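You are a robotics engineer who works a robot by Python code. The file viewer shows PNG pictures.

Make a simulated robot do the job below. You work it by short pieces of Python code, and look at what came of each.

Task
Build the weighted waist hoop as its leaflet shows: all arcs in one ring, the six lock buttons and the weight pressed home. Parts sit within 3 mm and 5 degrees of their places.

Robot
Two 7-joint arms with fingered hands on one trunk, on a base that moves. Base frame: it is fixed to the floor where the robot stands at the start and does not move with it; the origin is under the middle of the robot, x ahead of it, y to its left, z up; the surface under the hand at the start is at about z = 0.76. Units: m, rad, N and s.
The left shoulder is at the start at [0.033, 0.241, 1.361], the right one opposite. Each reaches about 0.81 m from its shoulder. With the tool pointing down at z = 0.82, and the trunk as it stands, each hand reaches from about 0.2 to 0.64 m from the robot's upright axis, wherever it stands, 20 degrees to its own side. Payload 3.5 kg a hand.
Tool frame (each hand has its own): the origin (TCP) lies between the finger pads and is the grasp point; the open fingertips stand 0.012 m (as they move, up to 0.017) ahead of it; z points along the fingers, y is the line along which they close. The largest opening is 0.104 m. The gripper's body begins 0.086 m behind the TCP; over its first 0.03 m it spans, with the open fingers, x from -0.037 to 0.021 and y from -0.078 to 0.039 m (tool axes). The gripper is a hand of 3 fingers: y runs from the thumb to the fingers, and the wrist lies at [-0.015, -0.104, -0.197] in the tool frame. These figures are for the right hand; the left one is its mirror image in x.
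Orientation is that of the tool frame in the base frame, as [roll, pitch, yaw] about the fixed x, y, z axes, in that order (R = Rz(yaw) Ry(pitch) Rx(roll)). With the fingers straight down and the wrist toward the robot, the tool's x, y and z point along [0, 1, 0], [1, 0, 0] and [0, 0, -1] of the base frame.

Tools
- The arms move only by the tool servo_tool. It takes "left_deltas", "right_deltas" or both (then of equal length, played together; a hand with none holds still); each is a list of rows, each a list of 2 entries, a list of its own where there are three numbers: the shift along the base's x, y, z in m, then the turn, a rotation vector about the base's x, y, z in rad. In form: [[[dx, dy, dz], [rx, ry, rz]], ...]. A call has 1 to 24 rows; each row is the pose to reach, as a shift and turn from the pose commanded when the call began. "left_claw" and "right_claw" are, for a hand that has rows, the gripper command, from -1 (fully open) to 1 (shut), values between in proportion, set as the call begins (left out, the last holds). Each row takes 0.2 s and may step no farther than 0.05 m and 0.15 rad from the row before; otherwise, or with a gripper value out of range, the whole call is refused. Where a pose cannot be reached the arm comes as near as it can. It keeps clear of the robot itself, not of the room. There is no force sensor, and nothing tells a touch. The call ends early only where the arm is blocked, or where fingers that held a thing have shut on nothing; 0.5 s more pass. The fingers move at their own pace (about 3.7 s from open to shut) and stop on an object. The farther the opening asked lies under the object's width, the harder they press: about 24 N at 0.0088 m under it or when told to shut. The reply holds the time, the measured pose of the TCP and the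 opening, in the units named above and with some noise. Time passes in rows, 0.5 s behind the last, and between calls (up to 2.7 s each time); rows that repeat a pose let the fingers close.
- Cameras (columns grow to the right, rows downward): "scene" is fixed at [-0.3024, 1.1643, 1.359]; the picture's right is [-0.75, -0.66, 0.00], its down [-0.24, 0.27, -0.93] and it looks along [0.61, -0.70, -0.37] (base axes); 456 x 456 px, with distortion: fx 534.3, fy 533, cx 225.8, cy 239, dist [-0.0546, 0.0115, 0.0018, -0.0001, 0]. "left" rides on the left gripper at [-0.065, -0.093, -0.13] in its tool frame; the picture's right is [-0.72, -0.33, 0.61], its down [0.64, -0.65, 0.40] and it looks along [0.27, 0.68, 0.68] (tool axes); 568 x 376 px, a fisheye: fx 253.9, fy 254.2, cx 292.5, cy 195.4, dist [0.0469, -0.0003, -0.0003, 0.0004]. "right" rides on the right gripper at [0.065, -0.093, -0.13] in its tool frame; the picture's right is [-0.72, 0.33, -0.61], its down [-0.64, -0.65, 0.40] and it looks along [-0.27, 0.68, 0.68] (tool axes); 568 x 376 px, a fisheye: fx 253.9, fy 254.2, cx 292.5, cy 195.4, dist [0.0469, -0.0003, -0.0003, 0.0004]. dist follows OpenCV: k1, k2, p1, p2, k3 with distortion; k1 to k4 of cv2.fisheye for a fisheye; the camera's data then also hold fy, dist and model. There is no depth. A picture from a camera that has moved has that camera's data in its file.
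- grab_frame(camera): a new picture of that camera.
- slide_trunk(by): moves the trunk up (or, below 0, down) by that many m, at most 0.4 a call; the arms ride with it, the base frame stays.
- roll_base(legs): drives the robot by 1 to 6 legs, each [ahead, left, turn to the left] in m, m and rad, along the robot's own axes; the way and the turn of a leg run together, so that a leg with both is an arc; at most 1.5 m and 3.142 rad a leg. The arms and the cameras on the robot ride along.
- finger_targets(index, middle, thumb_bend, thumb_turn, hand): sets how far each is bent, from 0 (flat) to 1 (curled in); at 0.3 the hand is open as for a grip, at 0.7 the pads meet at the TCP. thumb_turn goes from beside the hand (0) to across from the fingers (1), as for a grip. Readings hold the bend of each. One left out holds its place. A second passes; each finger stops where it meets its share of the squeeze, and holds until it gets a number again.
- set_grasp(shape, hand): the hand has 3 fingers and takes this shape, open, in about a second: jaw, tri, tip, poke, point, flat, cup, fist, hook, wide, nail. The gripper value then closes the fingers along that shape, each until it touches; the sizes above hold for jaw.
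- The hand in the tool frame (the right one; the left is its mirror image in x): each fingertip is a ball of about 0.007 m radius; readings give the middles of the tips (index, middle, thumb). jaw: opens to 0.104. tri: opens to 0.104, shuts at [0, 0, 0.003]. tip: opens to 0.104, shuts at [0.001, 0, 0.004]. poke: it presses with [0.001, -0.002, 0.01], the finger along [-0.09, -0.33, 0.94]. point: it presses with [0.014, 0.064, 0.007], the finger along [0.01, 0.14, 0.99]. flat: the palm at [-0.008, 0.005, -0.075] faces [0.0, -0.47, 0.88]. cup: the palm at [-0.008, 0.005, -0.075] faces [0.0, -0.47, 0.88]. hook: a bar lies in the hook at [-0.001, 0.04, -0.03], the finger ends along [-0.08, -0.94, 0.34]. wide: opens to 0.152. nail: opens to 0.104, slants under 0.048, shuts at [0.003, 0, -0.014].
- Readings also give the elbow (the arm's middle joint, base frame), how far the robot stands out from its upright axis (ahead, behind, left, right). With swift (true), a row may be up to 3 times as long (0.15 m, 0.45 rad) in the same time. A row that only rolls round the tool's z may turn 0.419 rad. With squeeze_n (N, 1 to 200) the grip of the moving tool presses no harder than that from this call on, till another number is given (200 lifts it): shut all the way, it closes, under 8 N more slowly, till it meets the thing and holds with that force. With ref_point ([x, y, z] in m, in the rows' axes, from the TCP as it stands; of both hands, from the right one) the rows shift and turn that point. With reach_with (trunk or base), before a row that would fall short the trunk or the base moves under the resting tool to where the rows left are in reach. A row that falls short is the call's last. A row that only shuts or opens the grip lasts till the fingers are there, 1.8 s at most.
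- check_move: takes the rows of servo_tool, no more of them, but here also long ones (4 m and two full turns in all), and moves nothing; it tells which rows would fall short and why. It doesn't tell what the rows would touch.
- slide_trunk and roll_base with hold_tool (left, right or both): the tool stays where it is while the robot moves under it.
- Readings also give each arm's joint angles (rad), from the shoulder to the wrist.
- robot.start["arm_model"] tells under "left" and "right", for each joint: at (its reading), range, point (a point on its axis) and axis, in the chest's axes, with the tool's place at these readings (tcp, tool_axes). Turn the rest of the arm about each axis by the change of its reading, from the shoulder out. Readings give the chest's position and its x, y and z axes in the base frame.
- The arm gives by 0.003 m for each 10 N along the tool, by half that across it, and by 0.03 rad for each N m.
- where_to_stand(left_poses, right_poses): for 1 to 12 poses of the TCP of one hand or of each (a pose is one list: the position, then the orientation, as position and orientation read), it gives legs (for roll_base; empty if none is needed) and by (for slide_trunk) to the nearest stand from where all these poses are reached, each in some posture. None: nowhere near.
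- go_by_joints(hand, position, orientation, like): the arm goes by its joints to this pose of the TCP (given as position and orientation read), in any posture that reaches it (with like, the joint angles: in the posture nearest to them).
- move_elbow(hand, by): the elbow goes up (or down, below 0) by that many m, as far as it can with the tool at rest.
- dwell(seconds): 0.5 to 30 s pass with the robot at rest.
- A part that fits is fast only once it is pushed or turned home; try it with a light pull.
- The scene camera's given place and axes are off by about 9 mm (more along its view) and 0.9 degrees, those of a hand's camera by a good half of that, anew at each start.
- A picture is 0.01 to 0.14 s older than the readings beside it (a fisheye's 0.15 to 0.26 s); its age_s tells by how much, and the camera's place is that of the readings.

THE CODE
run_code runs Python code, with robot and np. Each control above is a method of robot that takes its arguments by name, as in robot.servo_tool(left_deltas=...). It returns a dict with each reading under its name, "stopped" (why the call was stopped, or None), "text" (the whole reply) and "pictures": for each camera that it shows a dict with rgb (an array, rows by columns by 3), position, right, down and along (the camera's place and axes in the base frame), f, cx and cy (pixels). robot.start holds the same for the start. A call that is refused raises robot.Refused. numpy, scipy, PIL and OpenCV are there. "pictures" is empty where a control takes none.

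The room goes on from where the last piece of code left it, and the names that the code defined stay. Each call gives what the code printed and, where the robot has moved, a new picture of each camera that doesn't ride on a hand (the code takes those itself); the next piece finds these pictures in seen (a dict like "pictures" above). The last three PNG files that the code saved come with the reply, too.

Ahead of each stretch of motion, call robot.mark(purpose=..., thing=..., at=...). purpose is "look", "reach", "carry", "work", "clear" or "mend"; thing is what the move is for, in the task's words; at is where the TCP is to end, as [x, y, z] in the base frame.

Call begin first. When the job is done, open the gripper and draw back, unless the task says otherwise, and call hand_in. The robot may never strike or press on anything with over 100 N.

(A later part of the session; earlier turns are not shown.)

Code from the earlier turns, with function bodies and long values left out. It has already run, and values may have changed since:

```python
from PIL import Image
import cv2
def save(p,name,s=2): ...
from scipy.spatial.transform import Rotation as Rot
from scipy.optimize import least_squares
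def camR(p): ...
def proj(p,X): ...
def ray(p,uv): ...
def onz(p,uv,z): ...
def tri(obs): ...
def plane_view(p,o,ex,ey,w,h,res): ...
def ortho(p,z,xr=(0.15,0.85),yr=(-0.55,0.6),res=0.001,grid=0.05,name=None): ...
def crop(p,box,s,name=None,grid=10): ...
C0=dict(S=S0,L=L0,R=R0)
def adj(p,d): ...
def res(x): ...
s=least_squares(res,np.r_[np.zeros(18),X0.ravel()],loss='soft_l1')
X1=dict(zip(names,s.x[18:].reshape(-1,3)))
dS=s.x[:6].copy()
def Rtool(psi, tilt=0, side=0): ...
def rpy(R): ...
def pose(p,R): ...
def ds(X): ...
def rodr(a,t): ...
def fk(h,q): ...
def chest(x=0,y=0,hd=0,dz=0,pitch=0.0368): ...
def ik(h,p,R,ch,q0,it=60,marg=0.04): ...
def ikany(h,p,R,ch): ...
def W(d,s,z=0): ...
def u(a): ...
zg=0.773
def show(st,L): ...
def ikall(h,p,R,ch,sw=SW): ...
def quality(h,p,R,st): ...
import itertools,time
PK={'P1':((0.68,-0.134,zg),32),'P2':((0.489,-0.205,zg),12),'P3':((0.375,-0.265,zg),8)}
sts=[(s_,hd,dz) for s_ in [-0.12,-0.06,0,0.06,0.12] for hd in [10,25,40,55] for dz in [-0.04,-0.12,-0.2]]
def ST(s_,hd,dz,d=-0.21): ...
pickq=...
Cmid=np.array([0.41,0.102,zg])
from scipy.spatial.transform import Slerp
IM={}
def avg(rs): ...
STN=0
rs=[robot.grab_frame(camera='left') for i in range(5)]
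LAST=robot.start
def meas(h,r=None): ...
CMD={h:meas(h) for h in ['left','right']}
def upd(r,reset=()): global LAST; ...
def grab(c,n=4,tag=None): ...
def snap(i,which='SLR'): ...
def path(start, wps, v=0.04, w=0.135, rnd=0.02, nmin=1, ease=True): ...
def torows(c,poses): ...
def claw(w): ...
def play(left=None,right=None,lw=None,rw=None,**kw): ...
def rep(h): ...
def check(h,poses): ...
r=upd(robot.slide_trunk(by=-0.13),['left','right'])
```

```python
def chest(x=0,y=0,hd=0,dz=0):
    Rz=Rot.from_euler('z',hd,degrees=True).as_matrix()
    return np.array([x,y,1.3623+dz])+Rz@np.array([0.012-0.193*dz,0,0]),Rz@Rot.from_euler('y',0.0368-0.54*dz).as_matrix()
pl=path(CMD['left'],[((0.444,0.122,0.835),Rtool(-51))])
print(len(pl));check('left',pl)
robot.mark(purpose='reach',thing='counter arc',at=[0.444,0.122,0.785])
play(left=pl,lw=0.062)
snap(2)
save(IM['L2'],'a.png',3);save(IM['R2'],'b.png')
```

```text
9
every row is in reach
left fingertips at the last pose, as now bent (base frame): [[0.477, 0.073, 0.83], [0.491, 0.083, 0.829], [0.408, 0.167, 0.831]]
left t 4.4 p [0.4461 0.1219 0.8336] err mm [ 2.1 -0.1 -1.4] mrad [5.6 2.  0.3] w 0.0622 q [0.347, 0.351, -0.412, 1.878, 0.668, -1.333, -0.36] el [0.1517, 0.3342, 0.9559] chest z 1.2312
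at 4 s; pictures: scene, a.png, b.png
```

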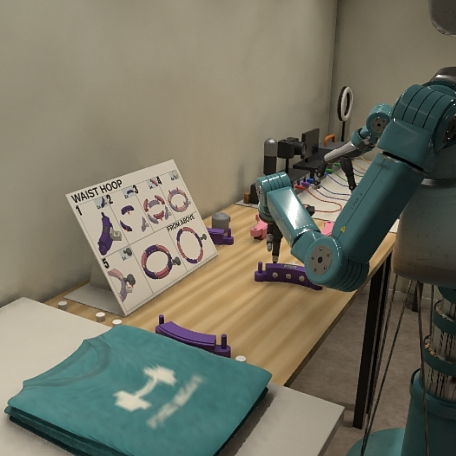

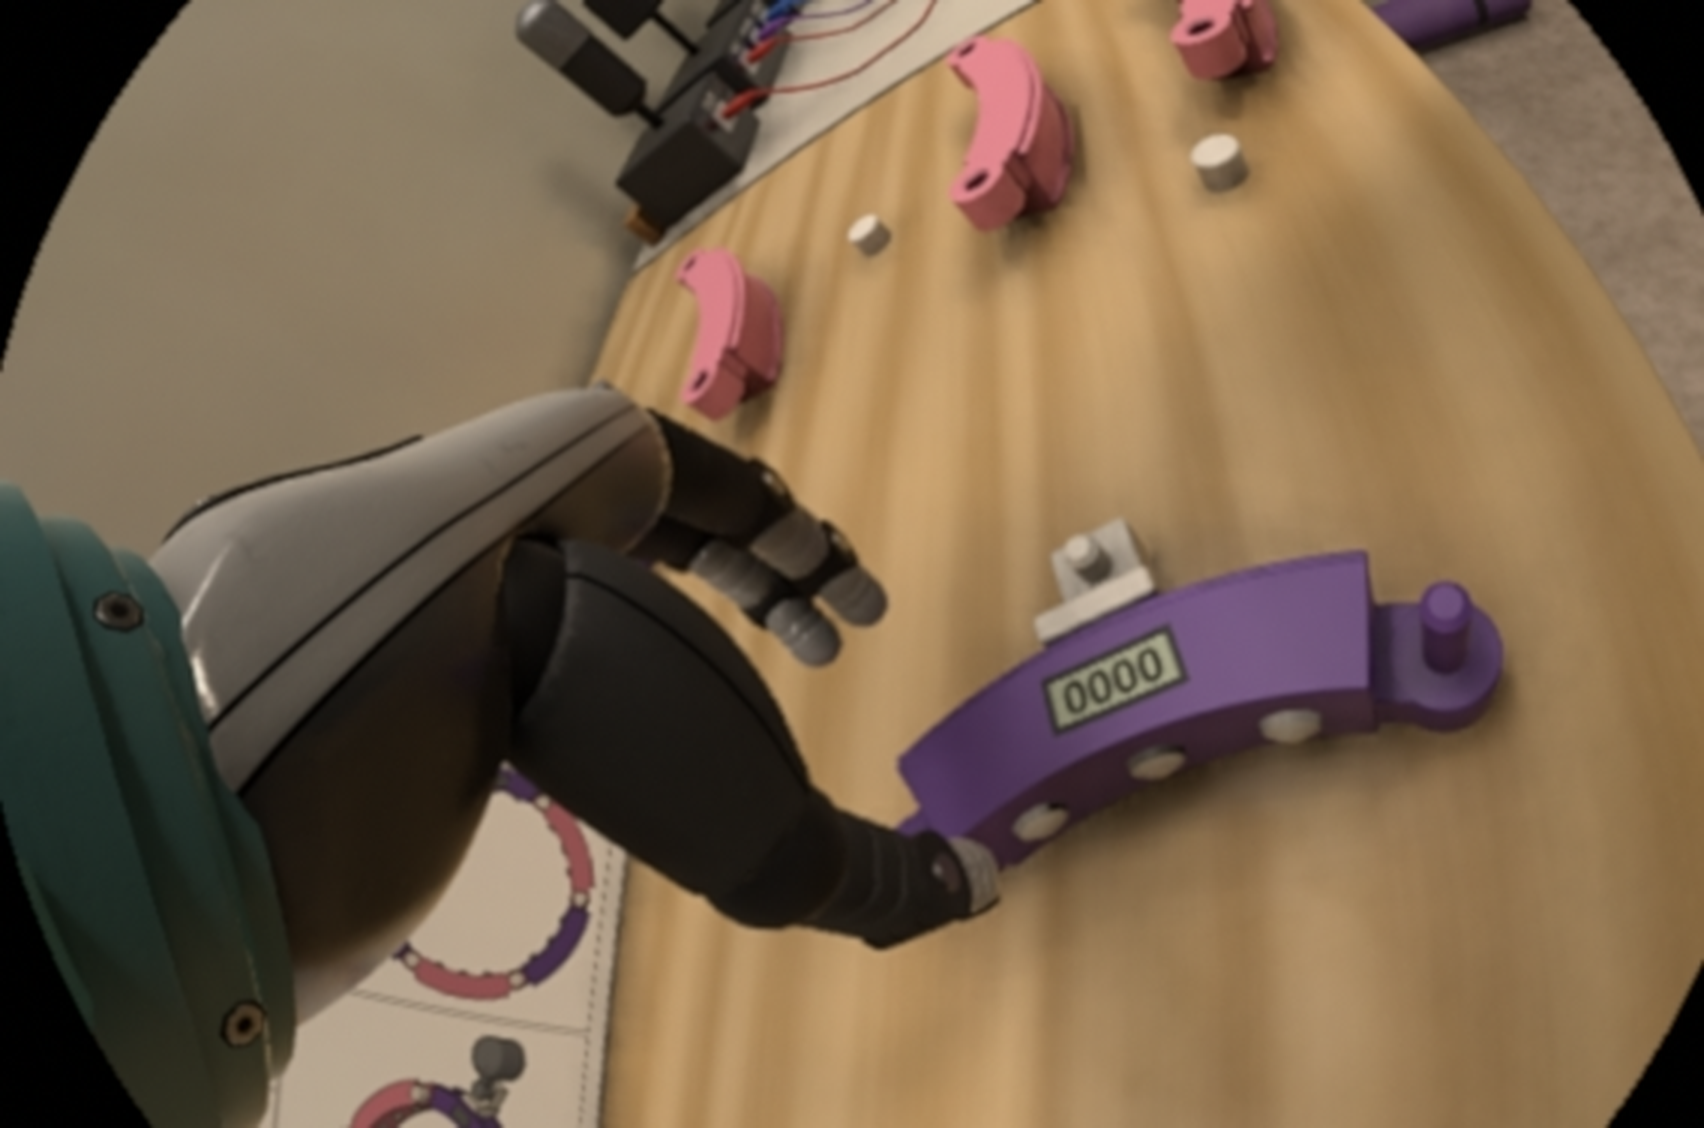

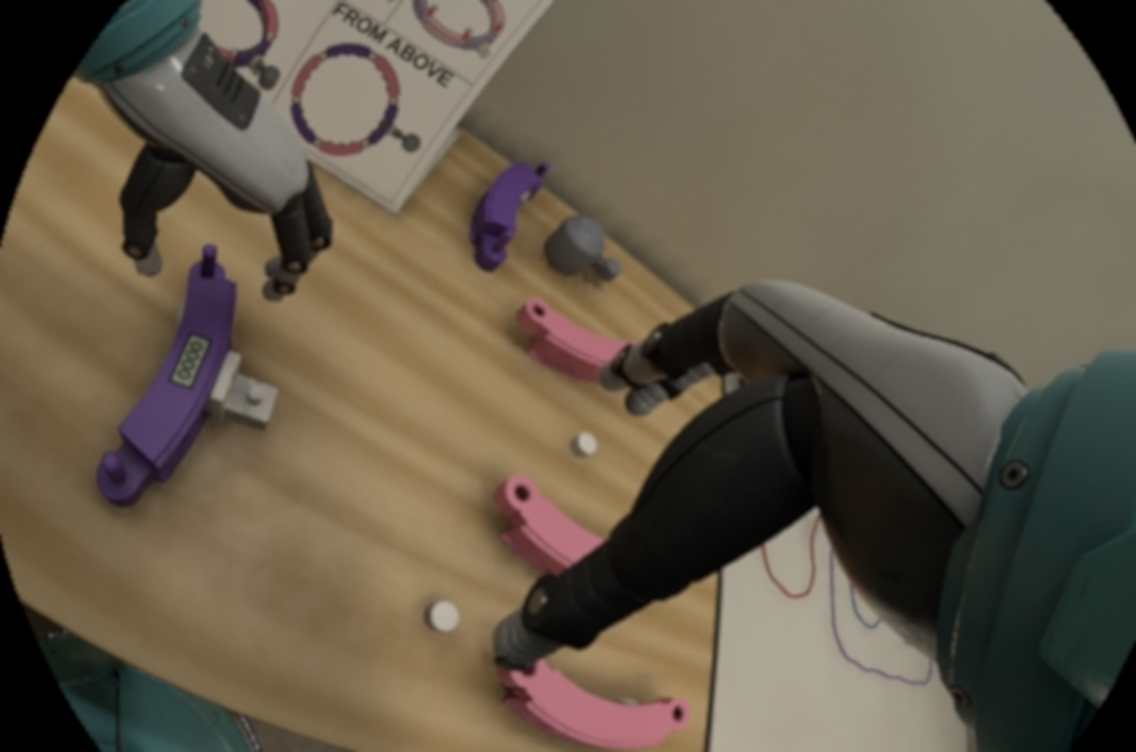

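```python
from scipy.ndimage import map_coordinates, gaussian_filter
G=dict(R=0.151,wi=0.014,wo=0.014,wr=0.0175,H=0.036,ab=0.059,rb=0.0135,hb=0.018,rp=0.0046,hp=0.046,rh=0.0058,zt=0.0335,zb=0.0025,dx=0.0075,dy=0.0165,rB=0.0105,hB=0.012,zT=0.756)
HE={'scene':dS.copy(),'left':s.x[6:12].copy(),'right':s.x[12:18].copy()}
def arcpt(g,r,a,z): a=np.asarray(a,float);return np.stack(np.broadcast_arrays((g['R']+r)*np.cos(a)-g['R'],(g['R']+r)*np.sin(a),z),-1)
def pins(g,z): return arcpt(g,0,np.radians([-30,30]),z)
def circ(c,r,n): a=np.linspace(0,2*np.pi,n+1);return np.asarray(c)+r*np.stack([np.cos(a),np.sin(a),0*a],-1)
def line(a,b,n): return np.linspace(np.asarray(a,float),np.asarray(b,float),n+1)
def silh(c,r,z0,z1,cam,n):
    v=cam[:2]-c[:2];D=np.linalg.norm(v);b=np.arctan2(v[1],v[0]);a=np.arccos(min(r/D,0.999))
    return [line([c[0]+r*np.cos(t),c[1]+r*np.sin(t),z0],[c[0]+r*np.cos(t),c[1]+r*np.sin(t),z1],n) for t in (b+a,b-a)]
def curves(kind,g,cam):
    E=[]
    if kind in('purple','pink','counter'):
        ab=g['ab']/0.151;A=np.linspace(-ab,ab,25)
        E+=[arcpt(g,-g['wi'],A,g['H']),arcpt(g,-g['wi'],A,0),arcpt(g,g['wo'],A,g['H']),arcpt(g,g['wr'],A,g['zt']),arcpt(g,g['wr'],A,g['zb']),arcpt(g,g['wo'],A,0)]
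        for sg,c in zip((-1,1),pins(g,0)):
            a=sg*ab
            E+=[line(arcpt(g,-g['wi'],a,0),arcpt(g,-g['wi'],a,g['H']),8)]
            if kind=='pink':
                E+=[circ(c+[0,0,g['H']],g['rb'],36),circ(c+[0,0,g['hb']],g['rb'],36),circ(c+[0,0,g['H']],g['rh'],24)]+silh(c,g['rb'],g['hb'],g['H'],cam,7)
            else:
                E+=[line(arcpt(g,-g['wi'],a,g['H']),arcpt(g,g['wo'],a,g['H']),12)]
                E+=[circ(c+[0,0,g['hb']],g['rb'],36),circ(c,g['rb'],36),circ(c+[0,0,g['hp']],g['rp'],16)]+silh(c,g['rb'],0,g['hb'],cam,7)+silh(c,g['rp'],g['hb'],g['hp'],cam,10)
        if kind=='counter':
            q=[[g['dx']*a,g['dy']*b,g['H']+3e-4] for a,b in[(1,1),(1,-1),(-1,-1),(-1,1),(1,1)]]
            E+=[line(q[i],q[i+1],10 if i%2==0 else 5) for i in range(4)] if USE_DISP else []
    elif kind=='button':
        c=np.zeros(3);E+=[circ([0,0,g['hB']],g['rB'],36),circ(c,g['rB'],36)]+silh(c,g['rB'],0,g['hB'],cam,5)
    elif kind in XK: E=XK[kind][0](g,cam)
    return np.vstack([e[:-1] for e in E]),np.vstack([e[1:] for e in E]),np.concatenate([[i]*(len(e)-1) for i,e in enumerate(E)])
USE_DISP=False;XK={}
def inside(kind,g,X,e=2e-4):
    x,y,z=X[...,0],X[...,1],X[...,2]
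    if kind=='button': return (np.hypot(x,y)<g['rB']-e)&(z>e)&(z<g['hB']-e)
    if kind in XK: return XK[kind][1](g,X,e)
    r=np.hypot(x+g['R'],y)-g['R'];a=np.abs(np.arctan2(y,x+g['R']));ab=(g['ab']-e)/0.151
    m=(a<ab)&(r>-g['wi']+e)&(((r<g['wo']-e)&(z>e)&(z<g['H']-e))|((r<g['wr']-e)&(z>g['zb']+e)&(z<g['zt']-e)))
    c=pins(g,0)[1];d=np.hypot(x-c[0],np.abs(y)-c[1]);lug=(d<g['rb']-e)|((a<np.radians(30))&(np.abs(r)<0.011))
    if kind=='pink': m|=lug&(z>g['hb']-(d>g['rh']+.002)*4e-4)&(z<g['H']+np.where(d>g['rh']+.002,4e-4,-e))&(d>g['rh']+e)&(a>ab-.02)
    else: m|=(lug&(z>-4e-4)&(z<g['hb']+np.where((d>g['rb']-.001)&(a<np.radians(29))&(np.abs(r)<.011),4e-4,-e)))|((d<g['rp']-e)&(z<g['hp']-e)&(z>0))
    if kind=='counter': m|=((x>0.016)&(x<0.026)&(np.abs(y)<0.017)&(z<0.037)&(z>0))|((x>0.016)&(x<0.056)&(np.abs(y)<0.013)&(z<0.02)&(z>0))
    return m
OB={}   # name -> dict(kind,p,R,flat)
def setarc(n,kind,phi,mid): OB[n]=dict(kind=kind,p=np.r_[(mid+u(phi)*G['R']*(1-np.cos(np.pi/6)))[:2],G['zT']],R=Rot.from_euler('z',phi,degrees=True).as_matrix(),flat=True)
def from2(n,kind,a,b,phi0):
    v=a-b;phi=np.degrees(np.arctan2(v[1],v[0]))+90
    if np.cos(np.radians(phi-phi0))<0:phi+=180
    setarc(n,kind,phi,(a+b)/2)
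from2('C','counter',X1['C1'],X1['C2'],-66);from2('A','purple',X1['A1'],X1['A2'],101);from2('B','purple',X1['B1'],np.array([0.302,0.481,.8]),103)
for n,a in (('P1',212),('P2',192),('P3',188)):from2(n,'pink',X1[n+'a'],X1[n+'b'],a)
for n,X in dict(b1=X1['b1'],b2=X1['b2'],b3=X1['b3'],b4=(0.6034,0.5603),b5=(0.7137,0.588),b6=(0.2594,0.4807)).items():OB[n]=dict(kind='button',p=np.r_[X[:2],G['zT']],R=np.eye(3),flat=True)
DI={}
def cam(t,he=None,di=None):
    p=IM[t];return adj(p,(HE[p['name']] if he is None else he)+(DI.get(t,np.zeros(6)) if di is None else di))
def wedges(o,g,c):
    a,b,cid=curves(o['kind'],g,o['R'].T@(c['position']-o['p']));return a@o['R'].T+o['p'],b@o['R'].T+o['p'],cid
def visible(c,M,occ):
    d=c['position']-M;d/=np.linalg.norm(d,axis=1)[:,None];ts=np.r_[0,np.geomspace(4e-4,0.01,14),np.arange(0.012,0.2,0.002)]
    X=M[:,None]+d[:,None]*ts[None,:,None];v=np.ones(len(M),bool)
    for o in occ: v&=~inside(o['kind'],G,(X-o['p'])@o['R']).any(1)
    return v
def over(t,ns,name=None,s=None,box=None,size=900,pts=None,pad=12,draw=True):
    c=cam(t);U=[]
    for n in ns:
        a,b,_=wedges(OB[n],G,c);v=visible(c,(a+b)/2,[OB[k] for k in ns]);U.append(proj(c,(a+b)/2)[v])
    U=np.vstack(U)
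    if box is None: box=[max(0,int(U[:,0].min()-pad)),max(0,int(U[:,1].min()-pad)),min(c['rgb'].shape[1],int(U[:,0].max()+pad)),min(c['rgb'].shape[0],int(U[:,1].max()+pad))]
    s=s or min(14,size/max(box[2]-box[0],box[3]-box[1]))
    im=crop(c,box,s)
    if draw:
      for q in U: cv2.circle(im,tuple(int(v) for v in np.round((q-box[:2])*s)),1,(0,255,0),-1)
    if pts is not None:
        for q in pts: cv2.circle(im,tuple(int(v) for v in np.round((q-box[:2])*s)),1,(255,255,0),-1)
    if name:Image.fromarray(im).save(name)
    return im
def tile(ims,name,cols=2):
    h=max(i.shape[0] for i in ims);w=max(i.shape[1] for i in ims);rows=-(-len(ims)//cols);o=np.zeros((rows*h,cols*w,3),np.uint8)
    for k,i in enumerate(ims):o[k//cols*h:k//cols*h+i.shape[0],k%cols*w:k%cols*w+i.shape[1]]=i
    Image.fromarray(o).save(name)
over('L2',['C'],'a.png',size=1500);tile([over('R1',['C']),over('L2',['P2'])],'b.png');tile([over('L1',['C']),over('L2',['b2'])],'c.png')
```

```text
at 4 s; pictures: a.png, b.png, c.png
```

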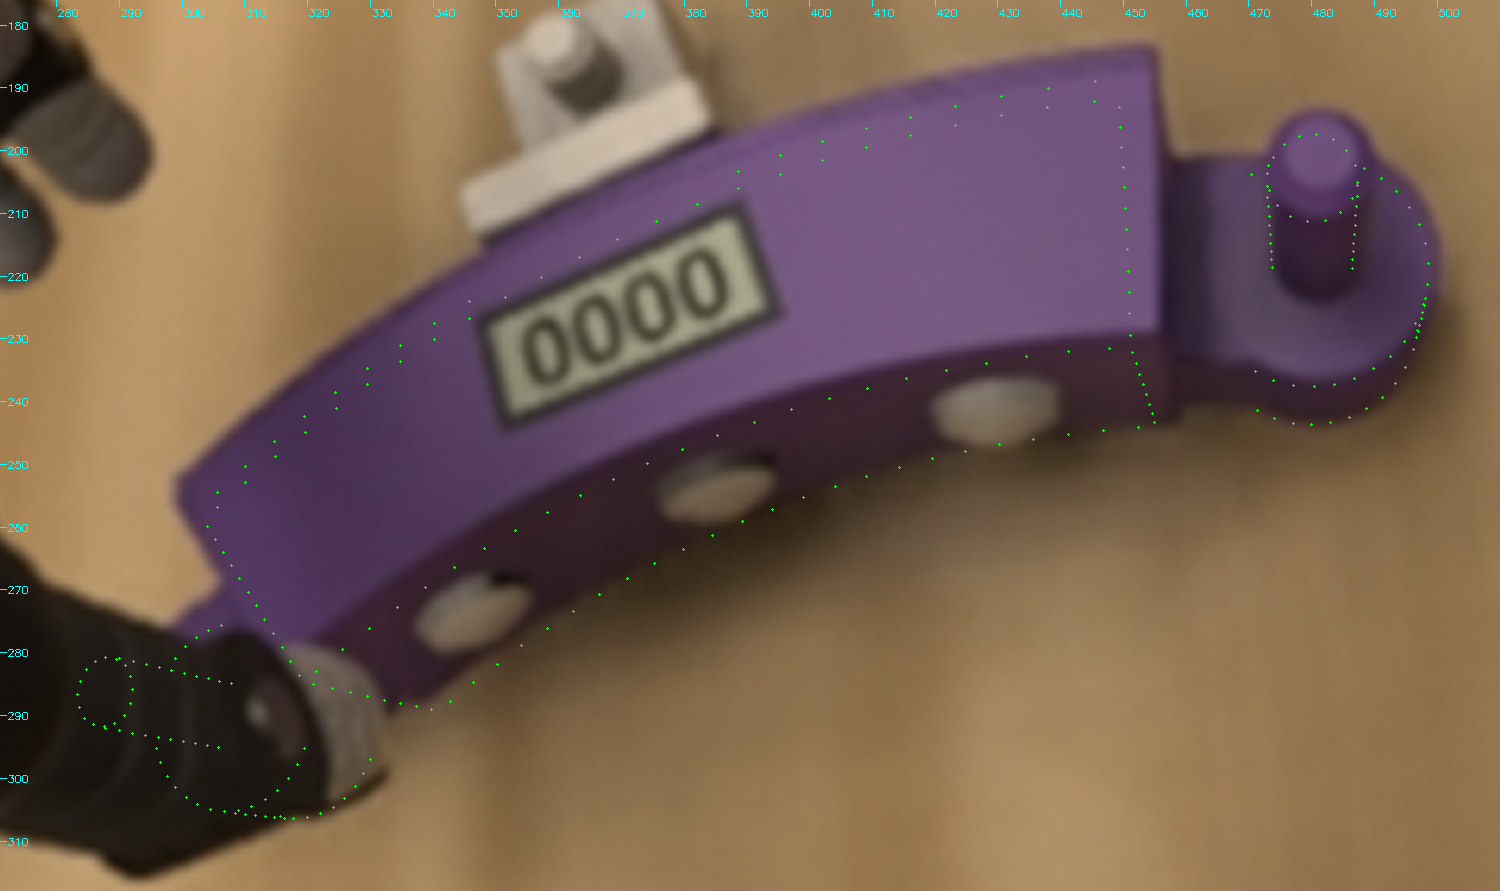

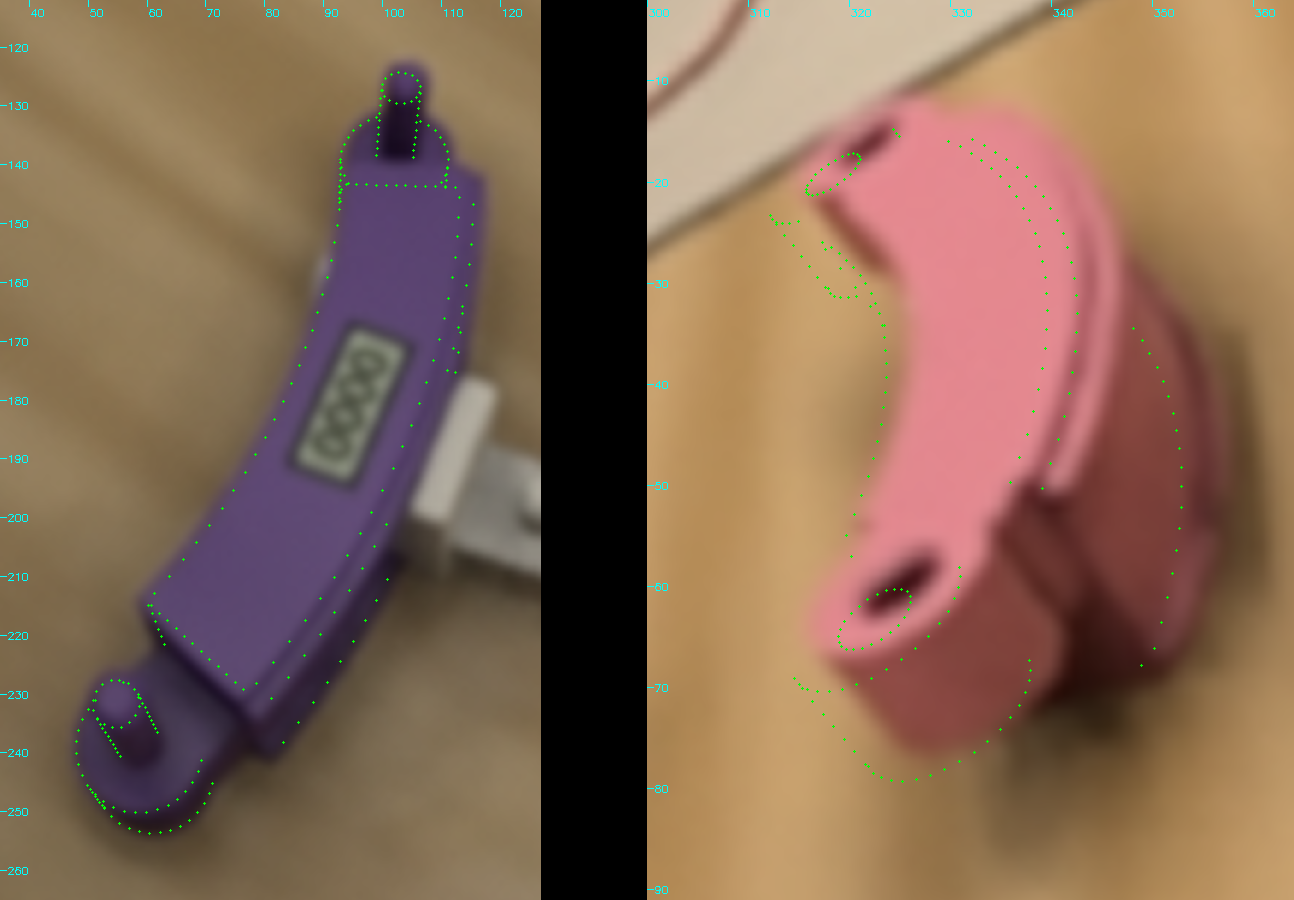

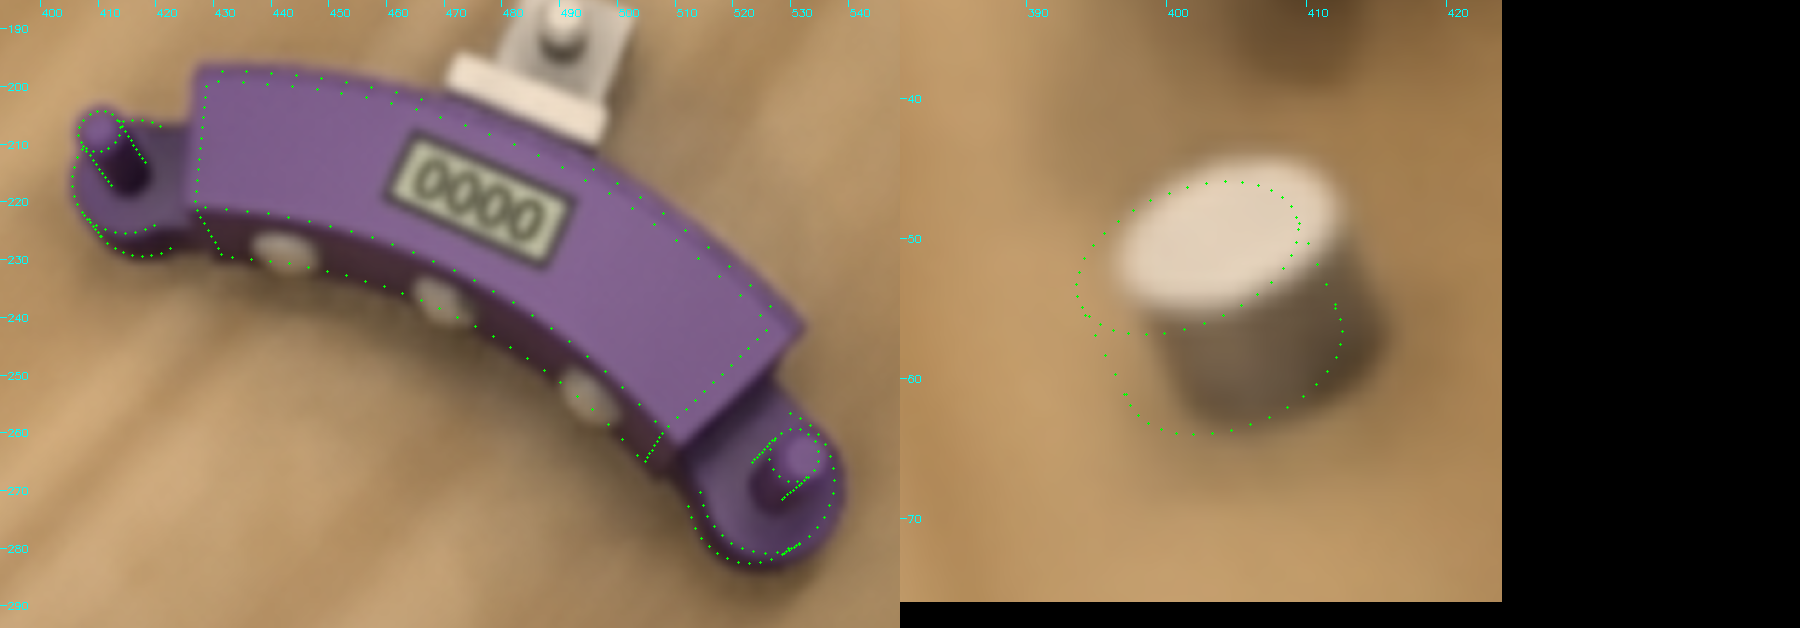

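```python
def colok(kind,c):
    r,g,b=c[...,0],c[...,1],c[...,2]
    if kind in('purple','counter'): return (b>g*1.12+2)&(r>g*1.08)
    if kind=='pink': return (r>g*1.38+4)&(b>g*0.8)&(b<g*1.35)
    return np.ones(r.shape,bool)
MASK={}
def match(t,n,occ,rng):
    c=cam(t);o=OB[n];a,b,cid=wedges(o,G,c);M=(a+b)/2;v=visible(c,M,[OB[k] for k in occ])
    U=proj(c,M);T=proj(c,b)-proj(c,a);ln=np.linalg.norm(T,axis=1);T/=np.maximum(ln,1e-9)[:,None];N=np.c_[-T[:,1],T[:,0]]
    H_,W_=c['rgb'].shape[:2];v&=(U[:,0]>4)&(U[:,0]<W_-5)&(U[:,1]>4)&(U[:,1]<H_-5)
    if c['model']=='fisheye': v&=np.hypot(U[:,0]-c['cx'],U[:,1]-c['cy'])<290
    # near parallel neighbours
    D=U[None]-U[:,None];dn=np.abs((D*N[:,None]).sum(-1));dt=np.abs((D*T[:,None]).sum(-1))
    nb=(cid[None]!=cid[:,None])&v[None]&(dt<np.maximum(ln[None]*0.6,0.8));near=np.where(nb,dn,99).min(1)
    v&=near>(1.6 if c['name']=='scene' else 2.3)
    for poly in MASK.get(t,[]): v&=np.array([cv2.pointPolygonTest(np.array(poly,np.float32),(float(x),float(y)),True)<-2 for x,y in U])
    idx=np.where(v)[0]
    if len(idx)==0:return None
    ss=np.arange(-rng-3,rng+3.01,0.25);Pp=U[idx,None]+N[idx,None]*ss[None,:,None]
    if 'sm' not in IM[t]: IM[t]['sm']=[__import__('scipy').ndimage.spline_filter(gaussian_filter(IM[t]['f32'][...,k],0.5)) for k in range(3)]
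    pr=np.stack([map_coordinates(IM[t]['sm'][k],[Pp[...,1],Pp[...,0]],order=3,prefilter=False,mode='nearest') for k in range(3)],-1)
    gr=np.linalg.norm(np.gradient(pr,axis=1),axis=-1)*4
    out=[]
    for j,i in enumerate(idx):
        g_=gr[j];lim=min(rng,max(1.2,near[i]*0.6))
        k=np.where((g_[1:-1]>g_[:-2])&(g_[1:-1]>=g_[2:])&(np.abs(ss[1:-1])<=lim)&(g_[1:-1]>5))[0]+1
        k=[q for q in k if colok(o['kind'],pr[j,q-7]) or colok(o['kind'],pr[j,q+7])]
        if not k:continue
        k=np.array(k);q=k[np.argmax(g_[k]*np.exp(-0.5*(ss[k]/rng)**2))];off=ss[q]+0.25*0.5*(g_[q-1]-g_[q+1])/(g_[q-1]-2*g_[q]+g_[q+1])
        # signed brightness step, for the blur bias
        l0,l1=pr[j,q-7].mean(),pr[j,q+7].mean()
        out.append((i,*(U[i]+N[i]*off),*N[i],np.sqrt(min(ln[i],4)/4)*min(1,g_[q]/15),(l1-l0)/(l1+l0+1)))
    if not out:return None
    out=np.array(out);return dict(t=t,n=n,i=out[:,0].astype(int),uv=out[:,1:3],N=out[:,3:5],w=out[:,5],c=out[:,6])
G.update(kS=0.0,kL=0.0,kR=0.0)
def bres(m,c,o,g):
    a,b,_=wedges(o,g,c);M=((a+b)/2)[m['i']]
    return ((proj(c,M)-m['uv'])*m['N']).sum(1)+1000*g['k'+c['name'][0].upper()]*m['c']
def pert(o,d):
    q=dict(o);q['p']=o['p']+d[:3];q['R']=Rot.from_rotvec(d[3:]).as_matrix()@o['R'];return q
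def dofs(o):
    if o['kind']=='button': return [0,1] if o['flat'] else [0,1,2,3,4]
    return [0,1,5] if o['flat'] else [0,1,2,3,4,5]
SIG_DI=np.array([4e-4]*3+[1.5e-3]*3);SIG_HE={'scene':np.array([.006]*3+[.01]*3),'left':np.array([.003]*3+[.006]*3),'right':np.array([.003]*3+[.006]*3)}
def fit(V,objs=(),gk=(),he=(),di=(),rngs=(4,3,2,1.5,1.5),verb=True,sdi=1,prior=None):
    # V: {tag:[object names]}
    G0=dict(G);O0={n:dict(OB[n]) for n in objs}
    for rng in rngs:
        Ms=[m for t in V for n in V[t] for m in [match(t,n,[k for k in V[t] if np.linalg.norm(OB[k]['p']-OB[n]['p'])<0.22],rng)] if m]
        ix={};k=0
        for key,l in [(('o',n),len(dofs(OB[n]))) for n in objs]+[(('g',n),1) for n in gk]+[(('h',n),6) for n in he]+[(('d',n),6) for n in di]: ix[key]=slice(k,k+l);k+=l
        for it in range(2):
            A=np.zeros((k,k));bb=np.zeros(k);st=[]
            for m in Ms:
                t,n=m['t'],m['n'];c=cam(t);o=OB[n];r=bres(m,c,o,G);J=np.zeros((len(r),k));e=1e-5;m['r']=r
                if ('o',n) in ix: J[:,ix['o',n]]=np.array([(bres(m,c,pert(o,np.eye(6)[j]*e),G)-r)/e for j in dofs(o)]).T
                if ('h',c['name']) in ix or ('d',t) in ix:
                    Jc=np.array([(bres(m,cam(t,HE[c['name']]+np.eye(6)[j]*e),o,G)-r)/e for j in range(6)]).T
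                    if ('h',c['name']) in ix:J[:,ix['h',c['name']]]=Jc
                    if ('d',t) in ix:J[:,ix['d',t]]=Jc
                for key in gk:
                    if key=='zT': J[:,ix['g',key]]=((bres(m,c,pert(o,np.eye(6)[2]*e),G)-r)/e)[:,None]*o['flat']
                    else: J[:,ix['g',key]]=((bres(m,c,o,{**G,key:G[key]+e})-r)/e)[:,None]
                w=(m['w']/0.4)**2/(1+(r/(0.3*rng))**2);A+=J.T@(J*w[:,None]);bb+=J.T@(w*r)
            for (ty,n),sl in ix.items():
                if ty=='h':sg,x=SIG_HE[n],HE[n]
                elif ty=='d':sg,x=SIG_DI*sdi,DI.get(n,np.zeros(6))
                elif ty=='g':sg,x=np.array([0.003]),np.array([G[n]-G0[n]])
                else:
                    d=dofs(OB[n]);sg=np.array(prior if prior is not None else [.02]*3+[.1]*3)[d];x=np.r_[OB[n]['p']-O0[n]['p'],Rot.from_matrix(OB[n]['R']@O0[n]['R'].T).as_rotvec()][d]
                A[sl,sl]+=np.diag(1/sg**2);bb[sl]+=x/sg**2
            if k==0:break
            dx=-np.linalg.solve(A,bb)
            for (ty,n),sl in ix.items():
                if ty=='h':HE[n]=HE[n]+dx[sl]
                elif ty=='d':DI[n]=DI.get(n,np.zeros(6))+dx[sl]
                elif ty=='g':G[n]+=float(dx[sl][0])
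                else: d=np.zeros(6);d[dofs(OB[n])]=dx[sl];OB[n]=pert(OB[n],d)
            for o in OB.values():
                if o['flat']:o['p']=np.r_[o['p'][:2],G['zT']+o.get('dz',0)]
    sd=np.sqrt(np.diag(np.linalg.inv(A))) if k else []
    if verb:
        print(' '.join('%s/%s:%d,%.2f'%(m['t'],m['n'],len(m['r']),np.median(abs(m['r']))) for m in Ms))
        for (ty,n),sl in ix.items():
            if ty=='o':print(n,OB[n]['p'],np.round(np.degrees(rpy(OB[n]['R'])),2),'sd',np.round(sd[sl]*1e3,2))
            elif ty=='g':print('%s=%.2f(%.2f)'%(n,G[n]*1e3,sd[sl][0]*1e3),end=' ')
            elif ty=='h' or verb>1:print('\n' if ty=='h' else '',n,np.round((HE if ty=='h' else DI)[n]*1e3,2),'sd',np.round(sd[sl]*1e3,2))
    return Ms
G.update(ab=0.0615,wo=0.015,wr=0.019,rp=0.005,rb=0.014,hp=0.045)
V0={'S0':['C','P1','P2','P3','b1','b2'],'L0':['C','P1','P2','b1','A','b3'],'R0':['C','P1','P3','b1','b2','A'],'L1':['C','P1','b1','A','b3'],'R1':['C','b1','b2','A'],'L2':['C','P1','P2','b1','b2']}
# start L2 from picked points
pk=[('P2',0,(325.2,60.5)),('P2',1,(322.2,16))]
def r2(d):
    c=cam('L2',di=d);hs=pins(G,G['H'])@OB['P2']['R'].T+OB['P2']['p'];hs=hs[np.argsort(-hs[:,1])]
    return np.r_[(proj(c,np.vstack([hs,OB['b2']['p']+[0,0,.012],X1['C2']]))-[(325.2,60.5),(322.2,16),(404.5,49.5),(481.3,201.5)]).ravel(),d/SIG_DI/6]
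DI['L2']=least_squares(r2,np.zeros(6)).x
GK=['R','wi','wo','wr','H','ab','rb','hb','rp','hp','rh','zt','zb','rB','hB','zT','kS','kL','kR']
t0=time.time()
Ms=fit(V0,['C','P1','P2','P3','b1','b2','b3','A'],GK,['scene','left','right'],['L0','R0','L1','R1','L2'],rngs=(4,4,3,3,2,2,1.5,1.5),verb=2);print(time.time()-t0)
over('L2',['C'],'a.png',size=1500);tile([over('R1',['C']),over('L2',['P2'])],'b.png');tile([over('S0',['C']),over('L2',['b2'])],'c.png')
```

```text
S0/C:198,0.14 S0/P1:112,0.21 S0/P2:130,0.18 S0/P3:131,0.17 S0/b1:37,0.13 S0/b2:41,0.09 L0/C:122,0.17 L0/P1:159,0.14 L0/P2:121,0.10 L0/b1:41,0.10 L0/A:153,0.14 L0/b3:40,0.09 R0/C:138,0.13 R0/P1:166,0.18 R0/P3:138,0.16 R0/b1:40,0.14 R0/b2:18,0.16 R0/A:91,0.15 L1/C:163,0.14 L1/P1:164,0.12 L1/b1:46,0.09 L1/A:172,0.12 L1/b3:44,0.12 R1/C:160,0.12 R1/b1:44,0.08 R1/b2:40,0.12 R1/A:125,0.10 L2/C:131,0.11 L2/P1:145,0.20 L2/P2:156,0.15 L2/b1:49,0.11 L2/b2:49,0.11
C [0.4104 0.0997 0.7561] [  0.     0.   -66.15] sd [0.75 0.8  3.2 ]
P1 [ 0.6788 -0.1362  0.7561] [   0.      0.   -147.56] sd [1.5  1.53 3.86]
P2 [ 0.4877 -0.2067  0.7561] [   0.      0.   -168.24] sd [1.41 1.33 4.15]
P3 [ 0.3742 -0.2659  0.7561] [   0.      0.   -171.27] sd [1.5  1.33 4.51]
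b1 [ 0.5936 -0.1729  0.7561] [0. 0. 0.] sd [1.49 1.43]
b2 [ 0.3905 -0.1283  0.7561] [0. 0. 0.] sd [1.15 1.11]
b3 [0.5478 0.5521 0.7561] [0. 0. 0.] sd [1.58 1.67]
A [0.7717 0.0423 0.7561] [  0.     0.   101.27] sd [1.42 1.62 3.86]
R=151.13(0.40) wi=14.90(0.09) wo=13.79(0.09) wr=18.99(0.09) H=39.87(0.30) ab=61.75(0.09) rb=13.93(0.07) hb=20.21(0.33) rp=5.39(0.07) hp=48.14(0.38) rh=6.26(0.18) zt=36.26(0.33) zb=2.90(0.37) rB=10.04(0.11) hB=14.60(0.28) zT=756.09(1.80) kS=-0.13(0.15) kL=-0.55(0.11) kR=-0.74(0.12) 
 scene [ -1.53   0.23   2.17   7.36   1.73 -10.47] sd [3.85 2.47 3.64 1.41 2.92 1.97]

 left [ 1.91  0.29  4.01 -6.64  0.05 -8.82] sd [1.15 0.96 1.28 2.15 1.81 2.35]

 right [-1.5   0.87 -8.01  3.48  9.61  2.64] sd [1.48 1.14 1.35 2.44 2.22 2.56]
 L0 [-0.03  0.41 -0.35  1.44  2.4   4.11] sd [0.36 0.35 0.34 1.01 1.05 0.98]
 R0 [ 0.19 -0.18 -0.4   0.2   0.94  0.54] sd [0.37 0.37 0.34 1.14 1.16 1.15]
 L1 [ 0.45 -0.25  0.75  4.08  2.1   3.93] sd [0.34 0.33 0.31 0.96 1.06 0.96]
 R1 [-0.22  0.2   0.26  0.02 -0.34 -0.37] sd [0.37 0.36 0.34 1.15 1.17 1.15]
 L2 [-0.38 -0.15 -0.33 -5.93 -4.5  -8.58] sd [0.38 0.38 0.37 1.06 1.15 1.03]
10.127647161483765
at 4 s; pictures: a.png, b.png, c.png
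```

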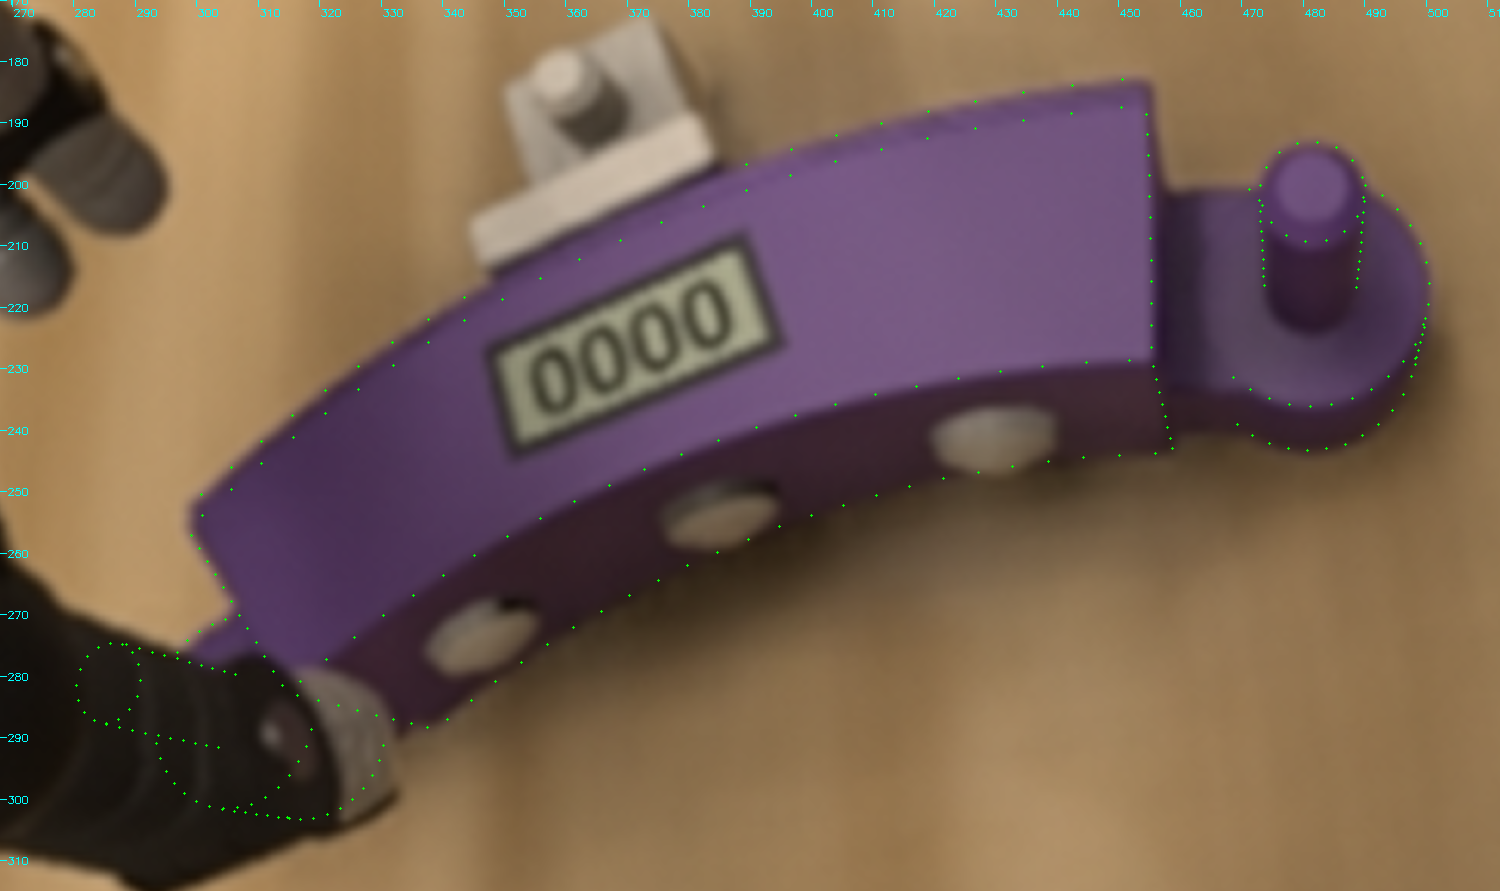

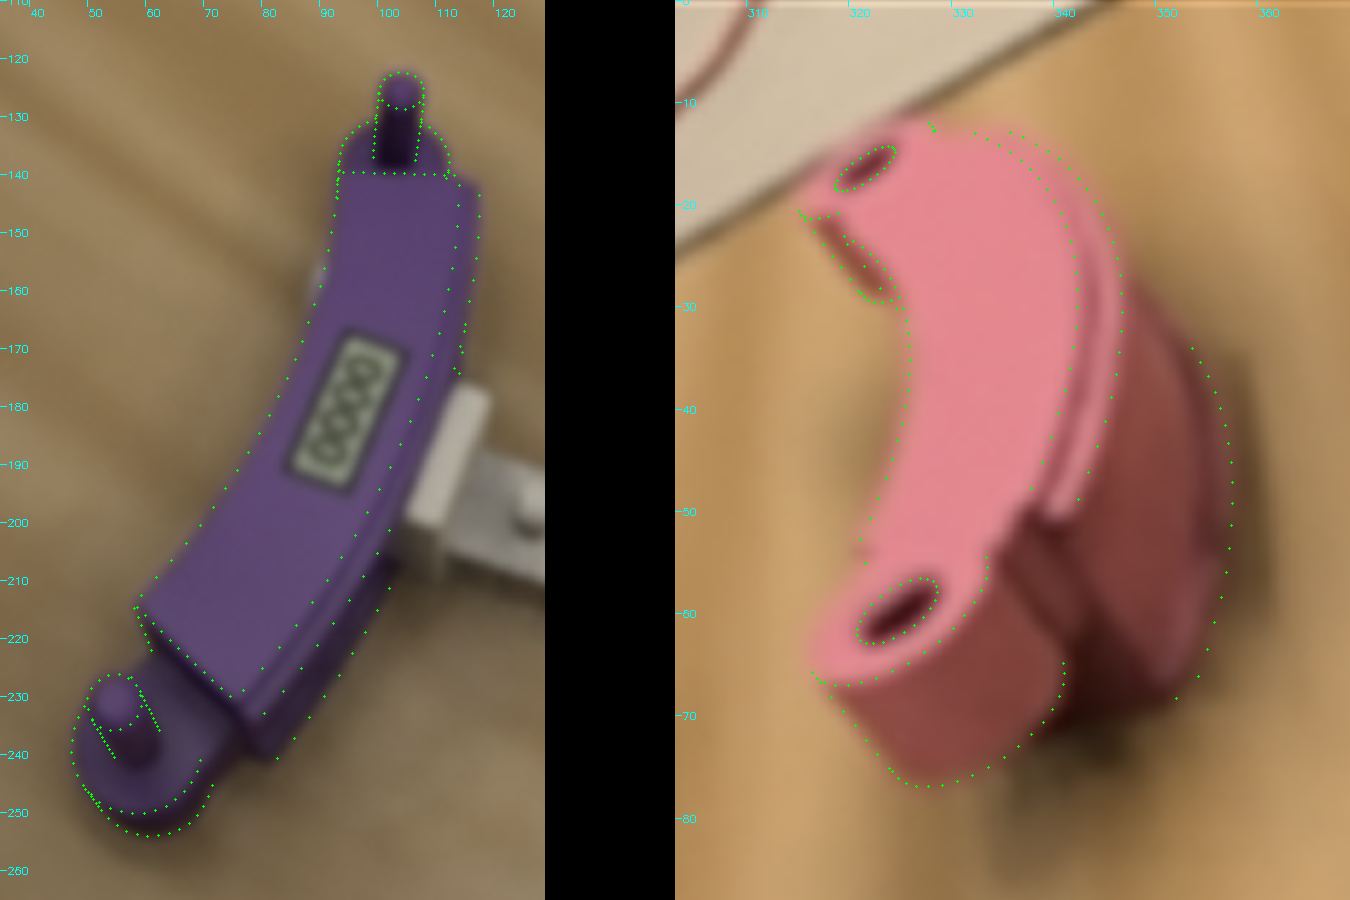

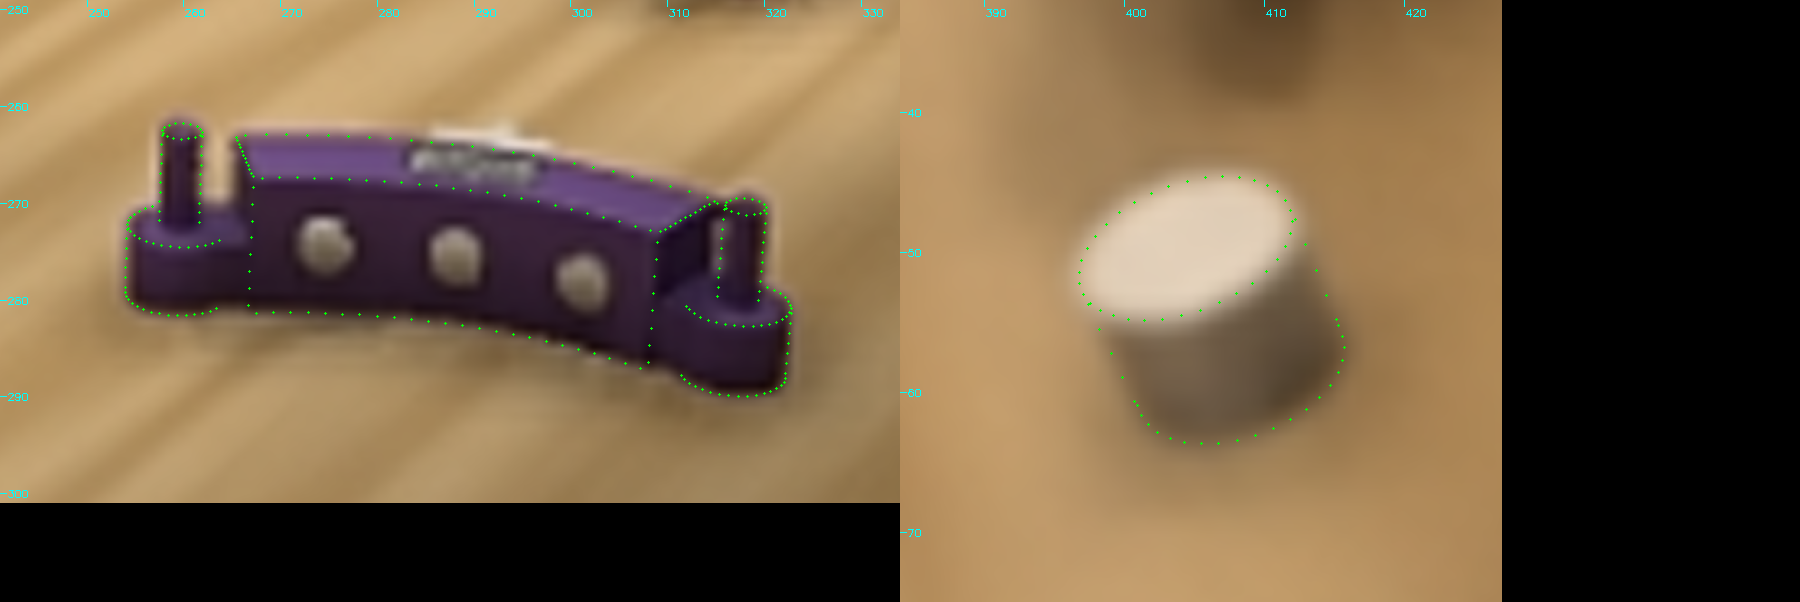

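```python
SIG_DI=np.array([1.0e-3]*3+[4.5e-3]*3)
Ms=fit(V0,['C','P1','P2','P3','b1','b2','b3','A'],GK,['scene','left','right'],['L0','R0','L1','R1','L2'],rngs=(2,1.5,1.5),verb=2)
def phi_(n): R=OB[n]['R'];return np.degrees(np.arctan2(R[1,0],R[0,0]))
def loc(n,X): return np.asarray(X)@OB[n]['R'].T+OB[n]['p']
gp=loc('C',arcpt(G,0.0005,np.radians(15),0.025));print(gp)
def goto_meas(h,p,R):
    # command such that the measured pose lands on (p,R)
    mp,mR=meas(h);return (np.asarray(p)+CMD[h][0]-mp,R)
tg=goto_meas('left',gp,Rtool(phi_('C')+15))
robot.mark(purpose='reach',thing='counter arc',at=gp.tolist())
play(left=path(CMD['left'],[tg],v=0.025))
r=play(left=[tg],lw=0);print(r['text'])
snap(3)
save(IM['L3'],'a.png',3);save(IM['R3'],'b.png',3)
```

```text
S0/C:197,0.14 S0/P1:112,0.21 S0/P2:130,0.18 S0/P3:129,0.17 S0/b1:38,0.14 S0/b2:41,0.09 L0/C:122,0.15 L0/P1:159,0.12 L0/P2:122,0.10 L0/b1:41,0.10 L0/A:153,0.13 L0/b3:40,0.10 R0/C:139,0.13 R0/P1:166,0.17 R0/P3:138,0.13 R0/b1:40,0.14 R0/b2:18,0.09 R0/A:90,0.14 L1/C:164,0.11 L1/P1:164,0.11 L1/b1:46,0.07 L1/A:172,0.12 L1/b3:44,0.09 R1/C:160,0.12 R1/b1:45,0.09 R1/b2:40,0.12 R1/A:124,0.10 L2/C:132,0.12 L2/P1:145,0.17 L2/P2:156,0.16 L2/b1:49,0.10 L2/b2:49,0.07
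C [0.4115 0.0994 0.7559] [  0.     0.   -66.15] sd [1.32 1.34 3.35]
P1 [ 0.68   -0.1368  0.7559] [   0.      0.   -147.57] sd [2.11 2.05 3.95]
P2 [ 0.4888 -0.2071  0.7559] [   0.      0.   -168.23] sd [1.87 1.94 4.24]
P3 [ 0.3751 -0.2668  0.7559] [   0.     0.  -171.3] sd [1.89 1.99 4.6 ]
b1 [ 0.5949 -0.1736  0.7559] [0. 0. 0.] sd [2.01 2.  ]
b2 [ 0.3916 -0.1289  0.7559] [0. 0. 0.] sd [1.61 1.68]
b3 [0.549  0.5514 0.7559] [0. 0. 0.] sd [2.04 2.35]
A [0.773  0.0418 0.7559] [  0.     0.   101.25] sd [2.17 2.03 3.99]
R=151.26(0.54) wi=14.92(0.09) wo=13.77(0.10) wr=18.98(0.10) H=40.10(0.32) ab=61.73(0.09) rb=13.92(0.08) hb=20.45(0.33) rp=5.43(0.07) hp=48.41(0.39) rh=6.30(0.18) zt=36.49(0.34) zb=3.05(0.37) rB=10.04(0.12) hB=14.66(0.29) zT=755.85(1.92) kS=-0.18(0.15) kL=-0.58(0.11) kR=-0.77(0.12) 
 scene [ -2.12   0.15   1.63   7.54   1.64 -10.5 ] sd [4.07 2.55 4.43 1.42 3.04 2.03]

 left [ 1.54 -0.09  4.57 -5.33  0.07 -8.06] sd [1.45 1.36 1.52 2.98 2.82 3.1 ]

 right [-0.64  0.28 -7.29  2.64  7.88  2.02] sd [1.79 1.56 1.62 3.39 3.28 3.43]
 L0 [ 0.05  0.54 -0.25  1.39  2.66  2.65] sd [0.79 0.76 0.74 2.55 2.63 2.51]
 R0 [ 0.4  -0.44 -0.94  0.43  2.69  0.71] sd [0.87 0.83 0.75 2.98 3.03 2.96]
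 L1 [ 0.85 -0.38  1.03  3.94  2.15  2.69] sd [0.73 0.71 0.66 2.47 2.58 2.46]
 R1 [-0.47  0.47  0.13  1.06  1.74  0.43] sd [0.85 0.82 0.74 2.96 3.01 2.97]
 L2 [-0.73 -0.18 -0.28 -8.33 -4.77 -9.87] sd [0.83 0.87 0.81 2.53 2.57 2.52]
[0.4455 0.1195 0.7809]
left t 5.5 p [0.4451 0.1187 0.7791] err mm [ 1.7 -0.9 -3.2] mrad [5.6 2.  3.9] w 0.0622 q [0.298, 0.332, -0.442, 1.74, 0.646, -1.176, -0.436] el [0.1407, 0.3273, 0.9509] chest z 1.2312
left t 7.9 p [0.4449 0.1188 0.7792] err mm [ 1.5 -0.8 -3.1] mrad [3.6 2.9 3.9] w 0.0233 q [0.298, 0.332, -0.442, 1.74, 0.648, -1.175, -0.438] el [0.1407, 0.3273, 0.9509] chest z 1.2312
t: 7.9
left_position: [0.4449, 0.1188, 0.7792]
left_orientation: [-3.137, 0.0, 0.682]
left_width: 0.0233
left_shape: jaw
left_bend: [0.65, 0.65, 0.55, 1.0]
left_fingertips: [[-0.0038, 0.014, 0.0041], [0.0122, 0.0142, 0.0037], [-0.0003, -0.0285, 0.0035]]
left_joint angles: [0.298, 0.332, -0.442, 1.74, 0.648, -1.175, -0.438]
left_elbow: [0.1407, 0.3273, 0.9509]
right_position: [0.402, -0.0813, 0.9683]
right_orientation: [3.139, -0.001, 1.569]
right_width: 0.1037
right_shape: jaw
right_bend: [0.3, 0.3, 0.3, 0.97]
right_fingertips: [[0.0055, 0.0581, 0.0027], [-0.0112, 0.0588, 0.0035], [-0.0002, -0.059, 0.0022]]
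right_joint angles: [0.372, -0.073, -0.56, 2.32, -0.286, -2.011, 0.384]
right_elbow: [0.1593, -0.2032, 0.9452]
left joints allow a turn about the tool's z of: [2.967, -0.873]
trunk travel left (down, up): [-0.326, 0.428]
robot x, y, heading: [0.0014, 0.0003, -0.002]
stands out: [0.495, 0.24, 0.397, 0.299]
chest position: [0.0389, 0.0002, 1.2312]
chest axes: [[0.9942, 0.0, -0.1077], [0.0, 1.0, 0.0], [0.1077, 0.0, 0.9942]]
at 8 s; pictures: scene, a.png, b.png
```

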